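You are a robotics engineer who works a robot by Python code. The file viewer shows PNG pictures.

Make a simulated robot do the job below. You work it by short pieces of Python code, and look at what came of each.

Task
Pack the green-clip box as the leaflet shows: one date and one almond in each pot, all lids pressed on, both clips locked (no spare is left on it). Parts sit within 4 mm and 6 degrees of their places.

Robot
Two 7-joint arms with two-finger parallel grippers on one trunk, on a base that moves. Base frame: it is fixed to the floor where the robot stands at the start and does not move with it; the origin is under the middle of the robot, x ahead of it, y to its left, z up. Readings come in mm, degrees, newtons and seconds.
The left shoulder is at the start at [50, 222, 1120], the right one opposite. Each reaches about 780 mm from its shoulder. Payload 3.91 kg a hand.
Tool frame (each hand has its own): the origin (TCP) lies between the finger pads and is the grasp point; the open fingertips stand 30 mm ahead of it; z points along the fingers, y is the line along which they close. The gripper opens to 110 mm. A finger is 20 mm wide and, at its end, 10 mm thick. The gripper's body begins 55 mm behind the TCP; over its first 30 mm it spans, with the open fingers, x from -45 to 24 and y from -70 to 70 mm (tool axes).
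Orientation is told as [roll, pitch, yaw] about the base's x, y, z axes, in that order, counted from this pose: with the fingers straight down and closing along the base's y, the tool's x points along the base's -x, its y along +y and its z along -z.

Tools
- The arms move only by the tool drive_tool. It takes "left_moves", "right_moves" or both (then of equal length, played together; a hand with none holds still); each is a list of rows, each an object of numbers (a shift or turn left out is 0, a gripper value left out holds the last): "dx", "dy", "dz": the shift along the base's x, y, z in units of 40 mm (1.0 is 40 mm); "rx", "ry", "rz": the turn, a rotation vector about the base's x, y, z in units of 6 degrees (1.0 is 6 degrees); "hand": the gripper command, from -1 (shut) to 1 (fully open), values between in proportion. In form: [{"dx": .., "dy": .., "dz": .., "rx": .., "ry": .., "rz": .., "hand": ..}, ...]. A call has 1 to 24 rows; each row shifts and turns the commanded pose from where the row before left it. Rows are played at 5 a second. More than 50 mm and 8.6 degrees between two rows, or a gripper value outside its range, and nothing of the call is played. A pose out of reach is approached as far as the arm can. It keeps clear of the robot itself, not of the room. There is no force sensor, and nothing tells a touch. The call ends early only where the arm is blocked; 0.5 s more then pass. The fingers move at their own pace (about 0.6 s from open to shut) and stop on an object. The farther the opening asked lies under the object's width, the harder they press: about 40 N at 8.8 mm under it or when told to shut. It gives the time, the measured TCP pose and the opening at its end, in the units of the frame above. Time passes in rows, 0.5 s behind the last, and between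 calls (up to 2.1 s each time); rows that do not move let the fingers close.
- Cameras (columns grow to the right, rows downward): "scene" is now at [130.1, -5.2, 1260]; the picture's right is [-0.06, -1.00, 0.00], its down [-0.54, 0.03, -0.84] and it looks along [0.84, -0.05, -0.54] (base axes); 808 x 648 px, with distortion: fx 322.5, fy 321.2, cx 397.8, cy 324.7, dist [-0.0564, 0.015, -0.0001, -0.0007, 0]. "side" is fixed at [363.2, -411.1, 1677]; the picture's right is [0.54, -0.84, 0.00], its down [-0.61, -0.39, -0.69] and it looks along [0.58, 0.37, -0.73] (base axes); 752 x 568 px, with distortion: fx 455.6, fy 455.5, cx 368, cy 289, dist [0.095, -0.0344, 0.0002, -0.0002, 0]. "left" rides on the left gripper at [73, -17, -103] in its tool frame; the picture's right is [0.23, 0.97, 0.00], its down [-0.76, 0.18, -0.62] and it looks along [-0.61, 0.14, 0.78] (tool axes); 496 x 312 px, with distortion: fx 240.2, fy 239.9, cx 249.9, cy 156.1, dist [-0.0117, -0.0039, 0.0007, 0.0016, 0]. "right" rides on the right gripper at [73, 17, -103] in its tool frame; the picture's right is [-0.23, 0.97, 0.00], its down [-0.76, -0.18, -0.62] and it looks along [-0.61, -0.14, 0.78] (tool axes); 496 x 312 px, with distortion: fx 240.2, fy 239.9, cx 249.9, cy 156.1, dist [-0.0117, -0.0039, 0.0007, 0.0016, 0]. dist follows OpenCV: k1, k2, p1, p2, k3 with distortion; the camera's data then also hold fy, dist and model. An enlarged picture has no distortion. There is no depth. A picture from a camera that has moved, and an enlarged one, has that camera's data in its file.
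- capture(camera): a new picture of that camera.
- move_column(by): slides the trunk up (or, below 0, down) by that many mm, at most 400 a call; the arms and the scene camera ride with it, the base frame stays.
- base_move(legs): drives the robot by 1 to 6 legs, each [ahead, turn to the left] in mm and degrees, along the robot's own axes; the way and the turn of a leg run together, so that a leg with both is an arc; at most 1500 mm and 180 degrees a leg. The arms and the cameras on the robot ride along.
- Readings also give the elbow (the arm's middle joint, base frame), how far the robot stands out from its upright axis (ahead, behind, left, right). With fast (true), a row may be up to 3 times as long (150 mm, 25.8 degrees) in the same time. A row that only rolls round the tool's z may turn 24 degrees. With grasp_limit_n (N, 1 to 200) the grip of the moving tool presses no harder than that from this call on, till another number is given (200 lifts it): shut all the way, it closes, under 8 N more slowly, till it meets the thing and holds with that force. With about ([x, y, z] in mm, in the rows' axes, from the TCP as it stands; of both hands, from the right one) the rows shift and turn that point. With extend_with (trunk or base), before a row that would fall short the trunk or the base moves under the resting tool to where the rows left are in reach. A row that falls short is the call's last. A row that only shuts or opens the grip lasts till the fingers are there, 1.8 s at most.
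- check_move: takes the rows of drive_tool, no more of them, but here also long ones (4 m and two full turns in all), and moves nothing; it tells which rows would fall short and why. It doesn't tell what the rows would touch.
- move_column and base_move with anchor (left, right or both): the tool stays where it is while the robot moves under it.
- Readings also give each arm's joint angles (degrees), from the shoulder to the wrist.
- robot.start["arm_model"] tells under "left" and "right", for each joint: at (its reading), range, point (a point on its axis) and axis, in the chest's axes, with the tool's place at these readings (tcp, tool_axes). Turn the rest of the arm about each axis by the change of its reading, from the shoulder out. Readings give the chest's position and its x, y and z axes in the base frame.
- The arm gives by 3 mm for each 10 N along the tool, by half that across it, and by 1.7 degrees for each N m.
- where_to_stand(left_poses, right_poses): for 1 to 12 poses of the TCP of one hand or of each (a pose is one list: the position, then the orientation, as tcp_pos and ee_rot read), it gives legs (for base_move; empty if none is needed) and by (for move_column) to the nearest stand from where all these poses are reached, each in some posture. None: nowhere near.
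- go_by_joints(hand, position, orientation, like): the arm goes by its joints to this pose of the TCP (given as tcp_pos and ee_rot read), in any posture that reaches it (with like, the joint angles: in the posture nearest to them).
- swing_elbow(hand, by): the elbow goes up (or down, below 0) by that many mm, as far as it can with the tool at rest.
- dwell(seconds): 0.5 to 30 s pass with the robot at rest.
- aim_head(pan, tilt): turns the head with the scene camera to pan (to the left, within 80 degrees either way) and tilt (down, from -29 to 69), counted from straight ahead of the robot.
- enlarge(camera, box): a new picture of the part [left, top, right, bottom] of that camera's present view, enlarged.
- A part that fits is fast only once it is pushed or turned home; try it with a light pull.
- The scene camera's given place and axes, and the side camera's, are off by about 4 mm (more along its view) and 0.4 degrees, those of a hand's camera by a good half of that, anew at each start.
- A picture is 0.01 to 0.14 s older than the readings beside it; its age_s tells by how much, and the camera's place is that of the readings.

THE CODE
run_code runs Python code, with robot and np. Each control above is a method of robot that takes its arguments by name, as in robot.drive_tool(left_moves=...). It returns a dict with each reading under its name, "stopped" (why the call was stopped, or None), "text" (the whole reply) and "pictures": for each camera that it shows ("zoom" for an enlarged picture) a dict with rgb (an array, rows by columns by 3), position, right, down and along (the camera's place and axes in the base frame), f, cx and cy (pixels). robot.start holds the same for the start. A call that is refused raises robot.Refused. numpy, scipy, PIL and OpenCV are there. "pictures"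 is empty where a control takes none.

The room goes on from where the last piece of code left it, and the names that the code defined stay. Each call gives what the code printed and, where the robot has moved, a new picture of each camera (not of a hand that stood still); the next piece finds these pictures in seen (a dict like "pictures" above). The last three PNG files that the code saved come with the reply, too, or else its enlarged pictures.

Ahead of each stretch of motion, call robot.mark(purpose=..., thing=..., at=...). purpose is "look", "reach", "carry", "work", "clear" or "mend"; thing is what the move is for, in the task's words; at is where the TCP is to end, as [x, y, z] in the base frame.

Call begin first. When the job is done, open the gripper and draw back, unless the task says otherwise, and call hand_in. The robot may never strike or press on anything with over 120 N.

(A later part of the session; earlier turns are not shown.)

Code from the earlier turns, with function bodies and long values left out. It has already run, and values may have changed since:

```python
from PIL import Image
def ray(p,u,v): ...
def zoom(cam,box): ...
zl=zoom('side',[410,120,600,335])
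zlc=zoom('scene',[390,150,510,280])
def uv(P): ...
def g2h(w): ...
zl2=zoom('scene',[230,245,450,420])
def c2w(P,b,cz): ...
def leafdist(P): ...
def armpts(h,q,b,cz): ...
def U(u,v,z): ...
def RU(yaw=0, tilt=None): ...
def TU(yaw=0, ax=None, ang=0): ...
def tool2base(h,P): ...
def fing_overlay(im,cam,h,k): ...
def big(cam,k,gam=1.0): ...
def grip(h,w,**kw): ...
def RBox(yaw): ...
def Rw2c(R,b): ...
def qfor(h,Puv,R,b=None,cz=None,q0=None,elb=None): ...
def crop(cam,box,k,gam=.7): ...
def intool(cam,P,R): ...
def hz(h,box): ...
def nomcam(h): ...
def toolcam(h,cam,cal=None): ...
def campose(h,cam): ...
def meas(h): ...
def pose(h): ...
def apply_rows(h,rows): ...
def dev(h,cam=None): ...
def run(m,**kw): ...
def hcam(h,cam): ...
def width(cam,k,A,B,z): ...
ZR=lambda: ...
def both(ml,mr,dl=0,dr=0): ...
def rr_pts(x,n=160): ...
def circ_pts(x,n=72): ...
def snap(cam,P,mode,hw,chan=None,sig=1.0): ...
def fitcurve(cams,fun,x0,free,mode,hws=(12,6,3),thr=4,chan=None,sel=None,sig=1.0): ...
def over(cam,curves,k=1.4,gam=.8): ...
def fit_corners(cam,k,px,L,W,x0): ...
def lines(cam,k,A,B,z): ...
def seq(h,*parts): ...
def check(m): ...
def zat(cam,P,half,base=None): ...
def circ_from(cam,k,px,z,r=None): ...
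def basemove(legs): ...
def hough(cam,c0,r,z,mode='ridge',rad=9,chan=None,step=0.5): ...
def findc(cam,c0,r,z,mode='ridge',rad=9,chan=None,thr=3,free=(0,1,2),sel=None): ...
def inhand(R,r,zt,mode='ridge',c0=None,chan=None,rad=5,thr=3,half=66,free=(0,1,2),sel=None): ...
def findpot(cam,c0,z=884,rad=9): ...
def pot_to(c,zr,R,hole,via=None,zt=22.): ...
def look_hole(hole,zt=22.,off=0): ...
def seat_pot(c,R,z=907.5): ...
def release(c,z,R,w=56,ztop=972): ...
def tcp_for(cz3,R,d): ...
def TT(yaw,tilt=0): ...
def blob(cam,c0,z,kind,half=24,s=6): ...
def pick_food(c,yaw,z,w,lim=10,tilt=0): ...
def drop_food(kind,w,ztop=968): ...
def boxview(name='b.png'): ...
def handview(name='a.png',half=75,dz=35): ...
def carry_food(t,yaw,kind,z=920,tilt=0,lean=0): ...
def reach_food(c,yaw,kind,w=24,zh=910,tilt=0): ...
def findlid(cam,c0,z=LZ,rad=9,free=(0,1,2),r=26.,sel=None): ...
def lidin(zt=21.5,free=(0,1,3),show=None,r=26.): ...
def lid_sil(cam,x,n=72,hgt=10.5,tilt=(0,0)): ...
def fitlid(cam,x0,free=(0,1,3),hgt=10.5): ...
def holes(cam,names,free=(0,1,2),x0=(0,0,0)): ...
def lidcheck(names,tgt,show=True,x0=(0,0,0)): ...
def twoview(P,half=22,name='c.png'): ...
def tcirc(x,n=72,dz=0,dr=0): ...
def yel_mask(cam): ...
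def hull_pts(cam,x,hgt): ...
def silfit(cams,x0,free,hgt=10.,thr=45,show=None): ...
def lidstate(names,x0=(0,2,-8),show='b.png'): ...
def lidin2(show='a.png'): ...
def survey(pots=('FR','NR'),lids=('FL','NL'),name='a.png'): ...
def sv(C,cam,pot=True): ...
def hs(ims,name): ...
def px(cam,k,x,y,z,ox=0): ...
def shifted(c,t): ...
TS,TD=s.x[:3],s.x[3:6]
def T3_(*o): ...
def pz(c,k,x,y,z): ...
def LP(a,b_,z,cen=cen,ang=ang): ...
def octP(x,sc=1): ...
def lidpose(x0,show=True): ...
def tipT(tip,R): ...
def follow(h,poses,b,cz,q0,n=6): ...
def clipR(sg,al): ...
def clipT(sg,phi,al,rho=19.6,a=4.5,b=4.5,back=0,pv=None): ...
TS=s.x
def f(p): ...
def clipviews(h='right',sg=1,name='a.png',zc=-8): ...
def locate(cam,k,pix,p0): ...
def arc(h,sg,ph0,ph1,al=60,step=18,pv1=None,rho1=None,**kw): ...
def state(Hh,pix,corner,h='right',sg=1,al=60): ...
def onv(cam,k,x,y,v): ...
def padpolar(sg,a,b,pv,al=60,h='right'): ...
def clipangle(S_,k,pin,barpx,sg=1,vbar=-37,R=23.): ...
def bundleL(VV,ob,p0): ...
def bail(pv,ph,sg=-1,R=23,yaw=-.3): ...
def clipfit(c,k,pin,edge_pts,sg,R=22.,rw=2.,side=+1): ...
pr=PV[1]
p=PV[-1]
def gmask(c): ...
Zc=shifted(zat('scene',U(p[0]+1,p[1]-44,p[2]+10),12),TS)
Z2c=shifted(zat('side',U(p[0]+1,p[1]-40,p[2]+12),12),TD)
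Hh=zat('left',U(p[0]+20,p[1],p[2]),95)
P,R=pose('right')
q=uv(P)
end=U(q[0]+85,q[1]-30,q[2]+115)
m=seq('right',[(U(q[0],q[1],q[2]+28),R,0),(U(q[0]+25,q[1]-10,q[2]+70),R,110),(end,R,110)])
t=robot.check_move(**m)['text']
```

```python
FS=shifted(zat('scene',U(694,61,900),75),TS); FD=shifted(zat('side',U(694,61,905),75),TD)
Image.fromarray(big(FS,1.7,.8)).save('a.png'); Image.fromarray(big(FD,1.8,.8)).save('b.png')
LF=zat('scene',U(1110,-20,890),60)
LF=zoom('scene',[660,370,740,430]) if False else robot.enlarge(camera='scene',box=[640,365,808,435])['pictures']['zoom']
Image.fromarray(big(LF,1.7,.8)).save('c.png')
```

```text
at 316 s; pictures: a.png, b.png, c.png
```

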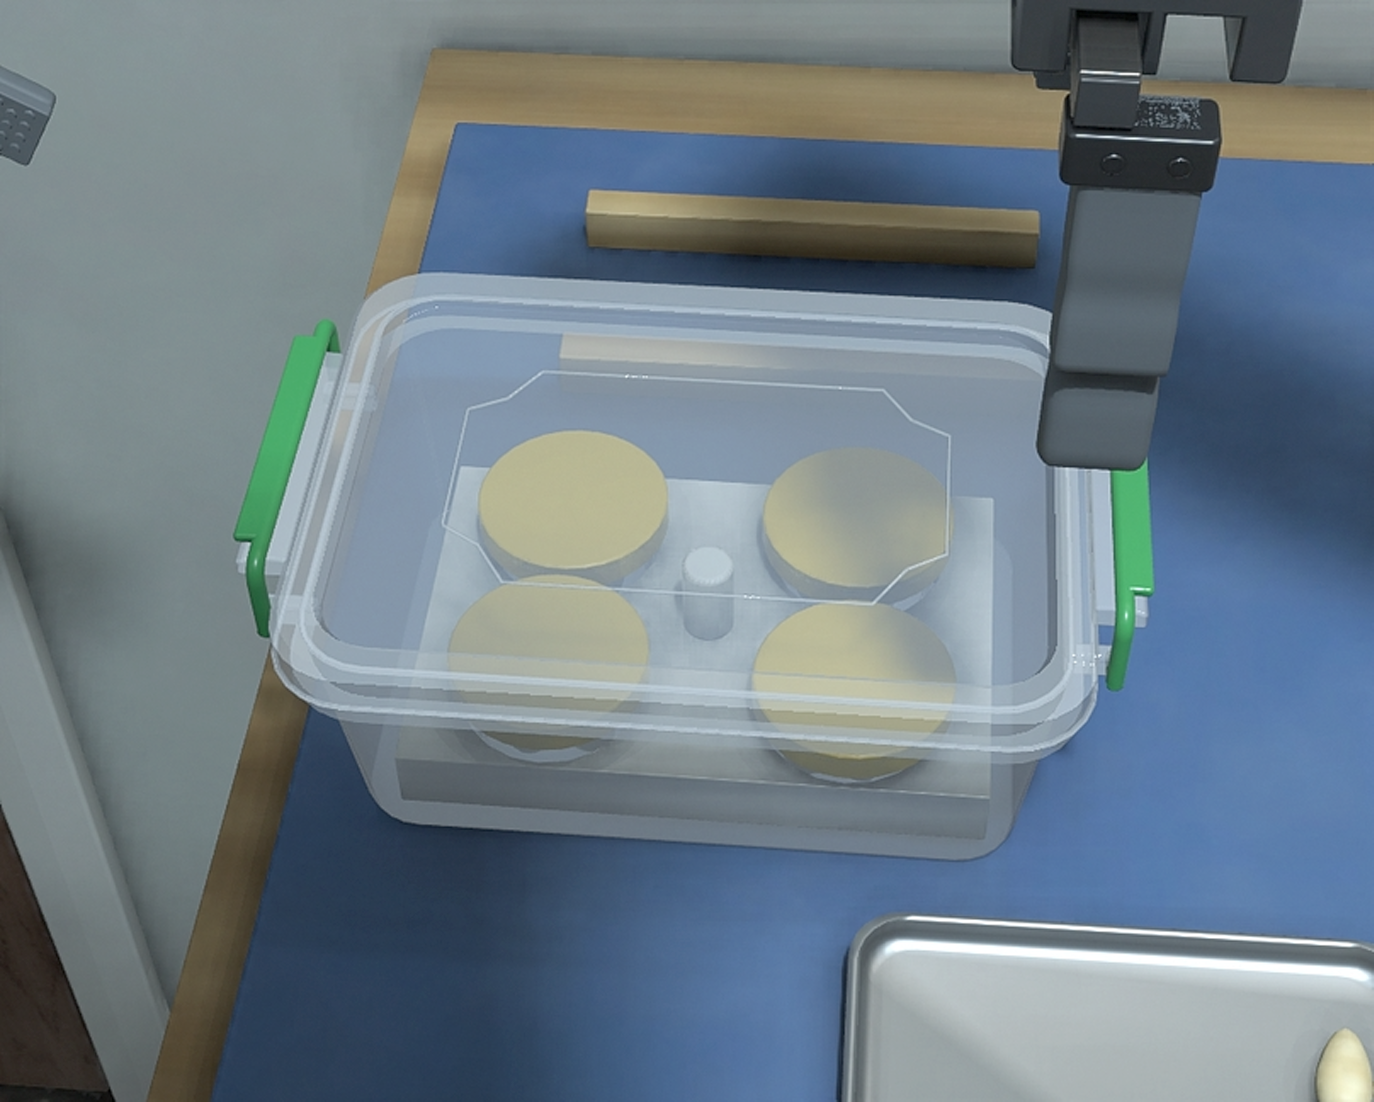

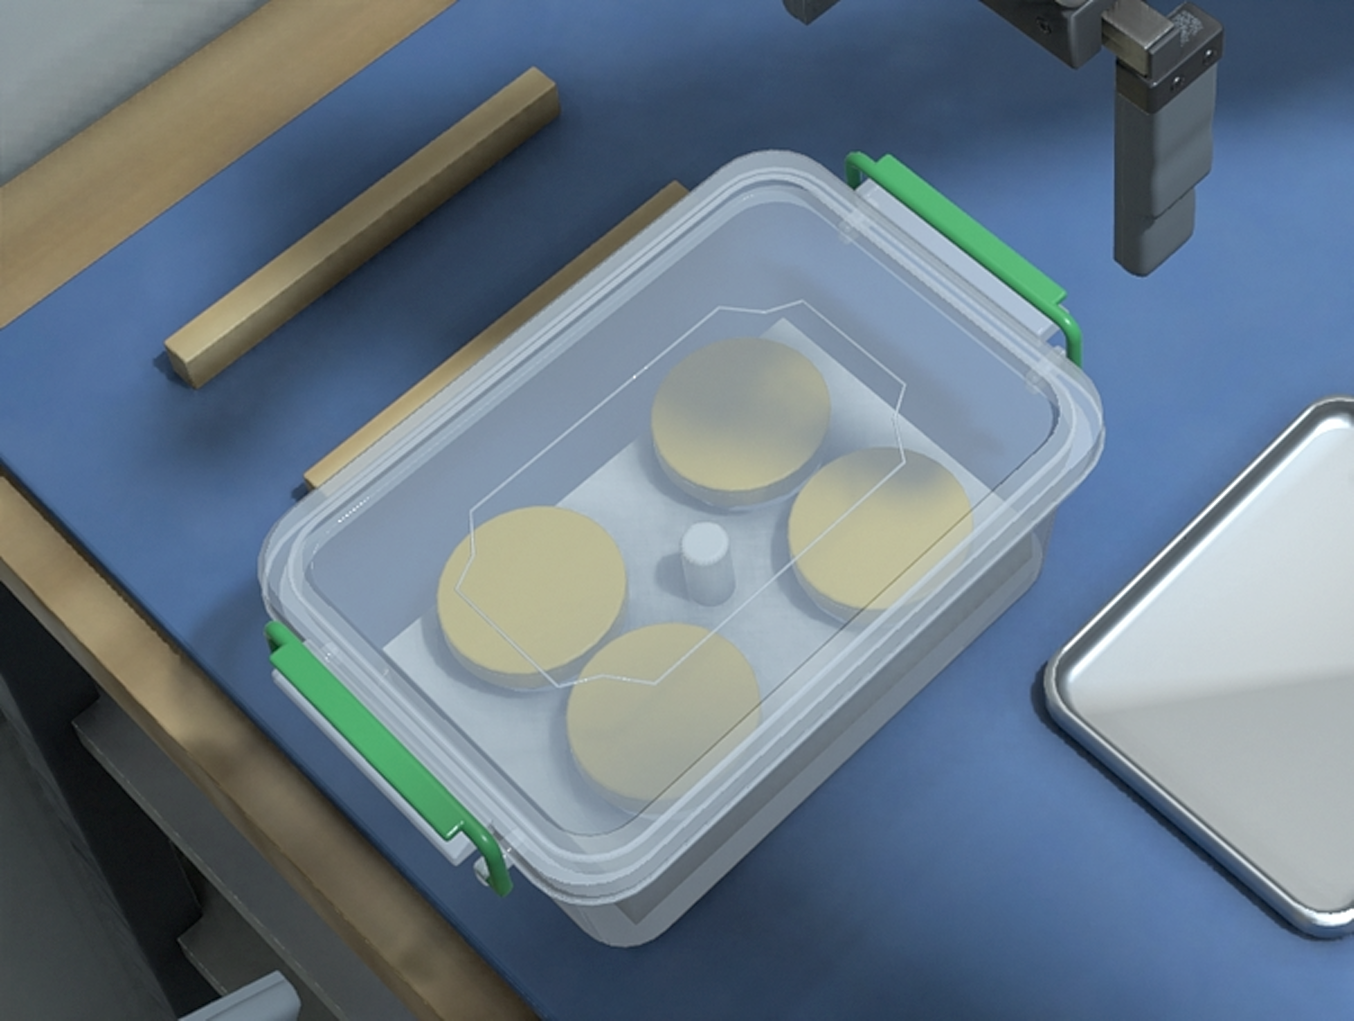

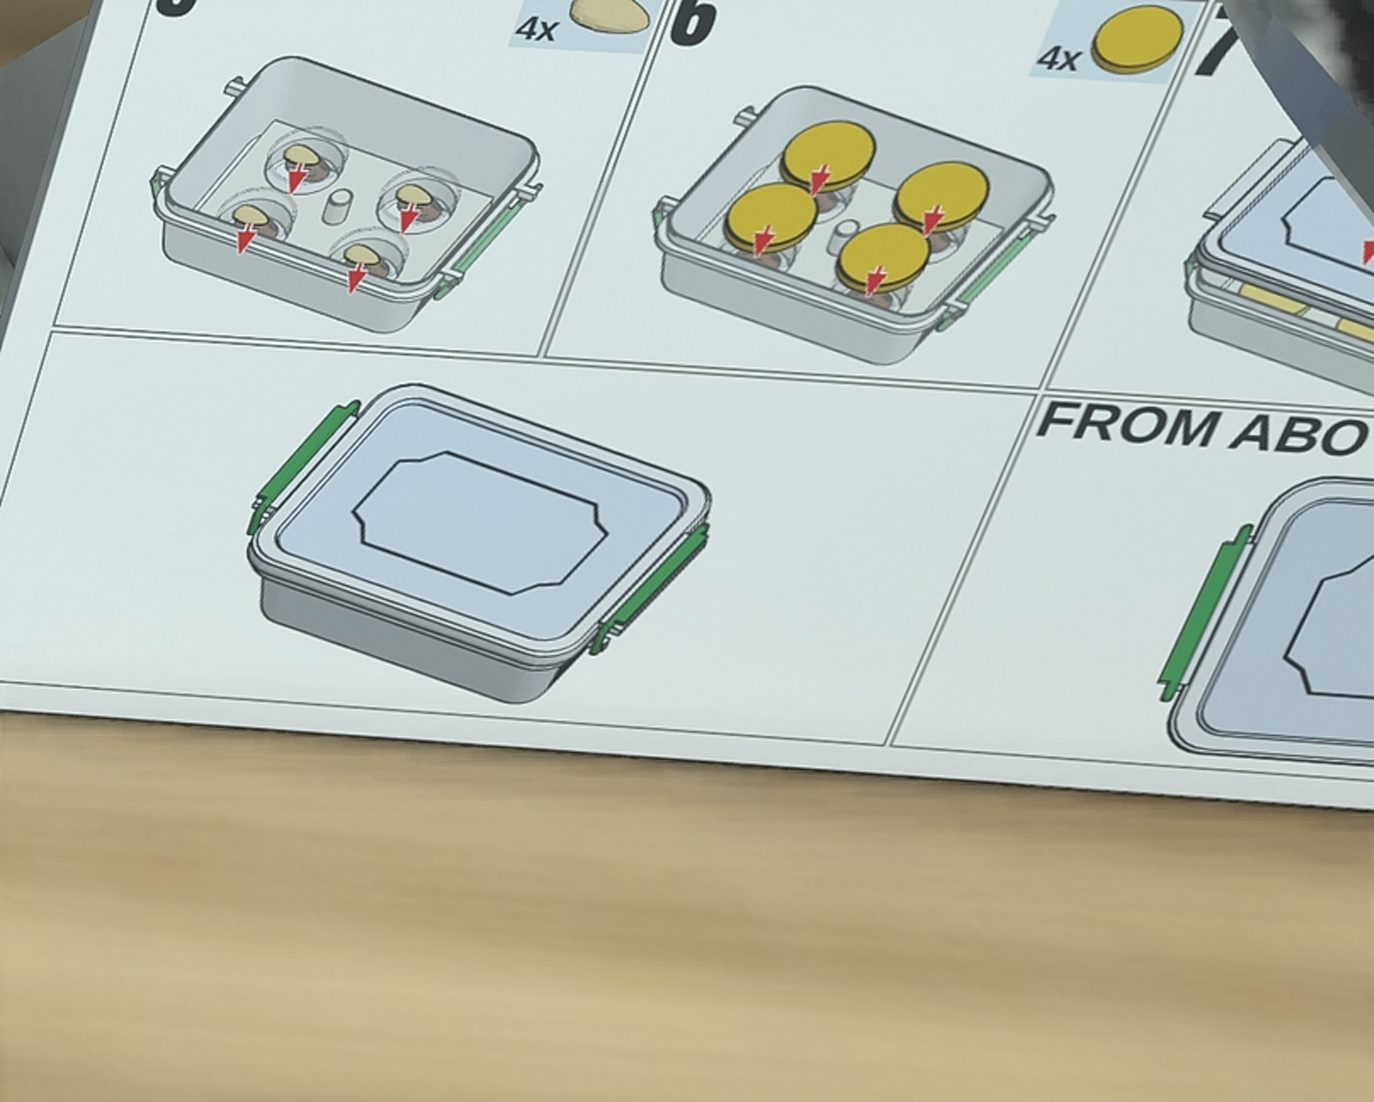

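```python
def tri2(a,b):
    A_=np.zeros((3,3)); B_=np.zeros(3); rs=[]
    for c,k,px in((FS,1.7,a),(FD,1.8,b)):
        o,d=ray(c,(px[0]+.5)/k-.5,(px[1]+.5)/k-.5); d=d/np.linalg.norm(d); M=np.eye(3)-np.outer(d,d); A_+=M; B_+=M@o; rs.append((o,M))
    X=np.linalg.solve(A_,B_); return uv(X), round(float(np.linalg.norm(rs[0][1]@(X-rs[0][0]))*2),1)
pts={'o1':((545,371),(470,511)),'o2':((883,389),(719,307)),'o3':((950,435),(803,301)),'o4':((947,553),(905,384)),'o5':((874,604),(905,462)),'o6':((502,582),(656,683)),'o7':((442,523),(559,686)),'o8':((467,408),(457,588)),
 'knob':((707,566),(705,543)),'insFL':((462,466),(382,652)),'insFR':((993,499),(783,318)),
 'FL':((573,506),(532,590)),'FR':((857,519),(741,414)),'NL':((549,651),(664,713)),'NR':((854,679),(881,528))}
T_={k:tri2(*v) for k,v in pts.items()}
for k,v in T_.items(): print(k,v[0].round(1),v[1])
c0=np.mean([T_['o%d'%i][0] for i in range(1,9)],0); print('lid centre',c0.round(1),'yaw',np.degrees(np.arctan2(*(T_['o2'][0]-T_['o1'][0]+T_['o5'][0]-T_['o6'][0])[1::-1])).round(2))
for k in('knob','FL','FR','NL','NR'): print(k,(T_[k][0]-c0).round(1))
print('insert yaw',np.degrees(np.arctan2(*(T_['insFR'][0]-T_['insFL'][0])[1::-1])).round(2))
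zi=(T_['insFL'][0][2]+T_['insFR'][0][2])/2
cs=[uv(pz(FS,1.7,x,y,zi)) if False else None for x,y in()]
def onz(c,k,px,z):
    o,d=ray(c,(px[0]+.5)/k-.5,(px[1]+.5)/k-.5); return uv(o+d*(z-o[2])/d[2])
cs=np.array([onz(FS,1.7,px,zi) for px in((462,466),(993,499),(397,758),(990,798))]); print(cs.round(1),(cs.mean(0)-c0).round(1))
SRf=shifted(zat('scene',U(pr[0]+8,pr[1]-25,pr[2]),22),TS); Image.fromarray(big(SRf,1.5,.8)).save('a.png')
SLf=shifted(zat('scene',U(p[0]+1,p[1]-44,p[2]+10),12),TS); Image.fromarray(big(SLf,1.5,.8)).save('b.png')
Image.fromarray(big(shifted(zat('scene',U(694,-10,905),34),TS),1.6,.8)).save('c.png')
```

```text
o1 [648.5 100.8 927.3] 0.2
o2 [739.3  99.8 928.7] 0.4
o3 [757.3  83.9 928.6] 0.7
o4 [757.3  42.6 928.4] 0.4
o5 [739.9  25.1 927.5] 0.4
o6 [648.3  24.9 927.8] 0.4
o7 [630.4  42.4 928.6] 0.2
o8 [630.4  83.8 928.9] 0.5
knob [695.6  61.9 896.5] 0.2
insFL [618.7 115.5 872.5] 1.1
insFR [772.9 114.4 873.4] 0.8
FL [655.7  91.6 885.5] 1.2
FR [734.7  90.3 887.9] 0.2
NL [655.9  36.1 887.6] 0.8
NR [736.2  33.4 887.7] 0.3
lid centre [693.9  62.9 928.2] yaw -0.26
knob [  1.7  -1.  -31.7]
FL [-38.2  28.7 -42.7]
FR [ 40.7  27.4 -40.3]
NL [-38.  -26.8 -40.6]
NR [ 42.3 -29.5 -40.5]
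insert yaw -0.43
[[619.1 115.7 873. ]
 [773.2 115.2 873. ]
 [619.1   9.5 873. ]
 [772.9   9.3 873. ]] [  2.1  -0.5 -55.3]
at 316 s; pictures: a.png, b.png, c.png
```

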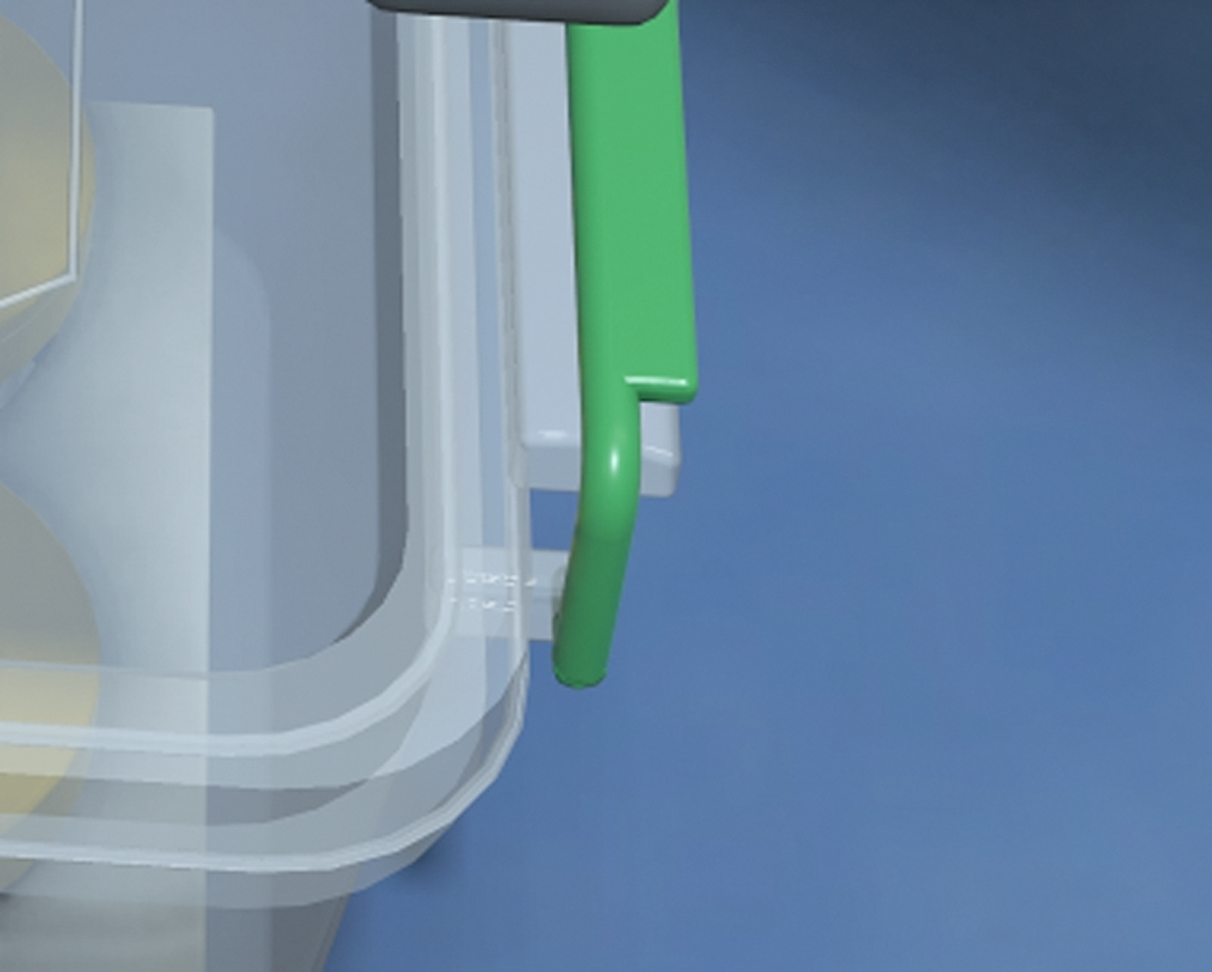

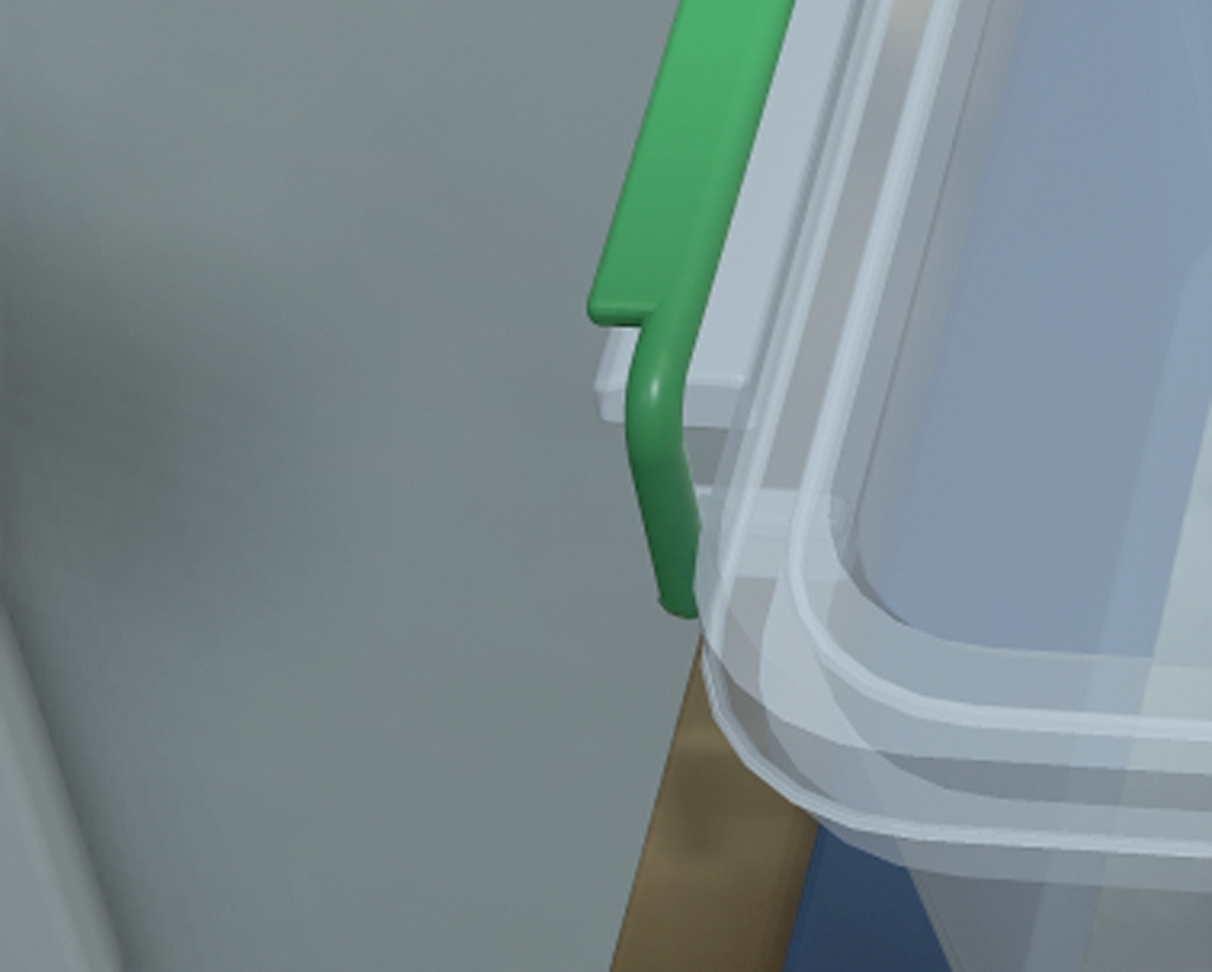

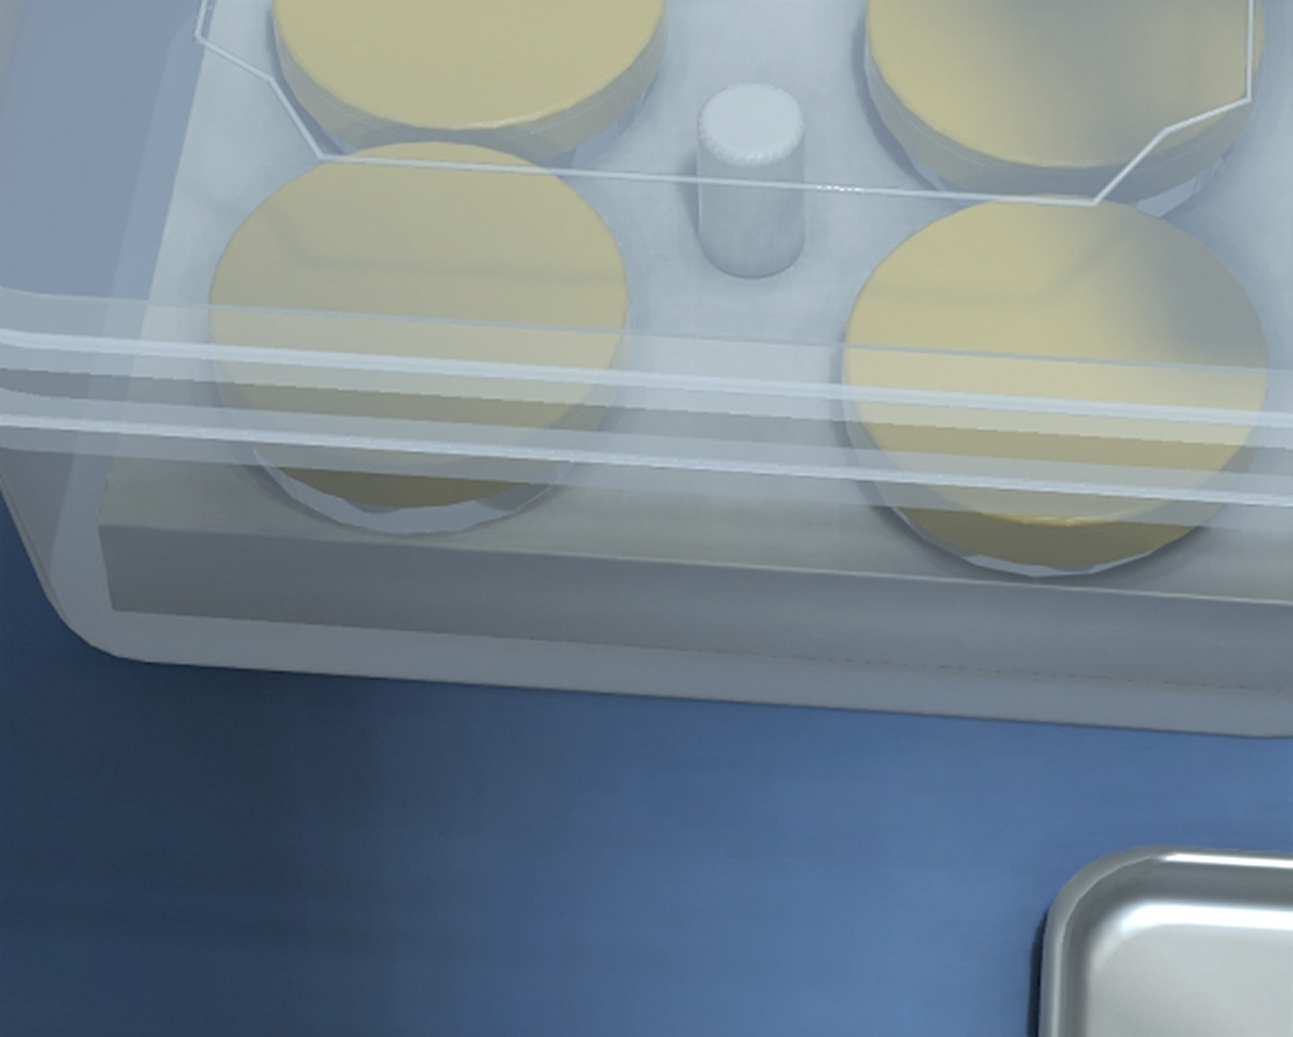

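Request:
hand_in()

```text
Handed in.
```

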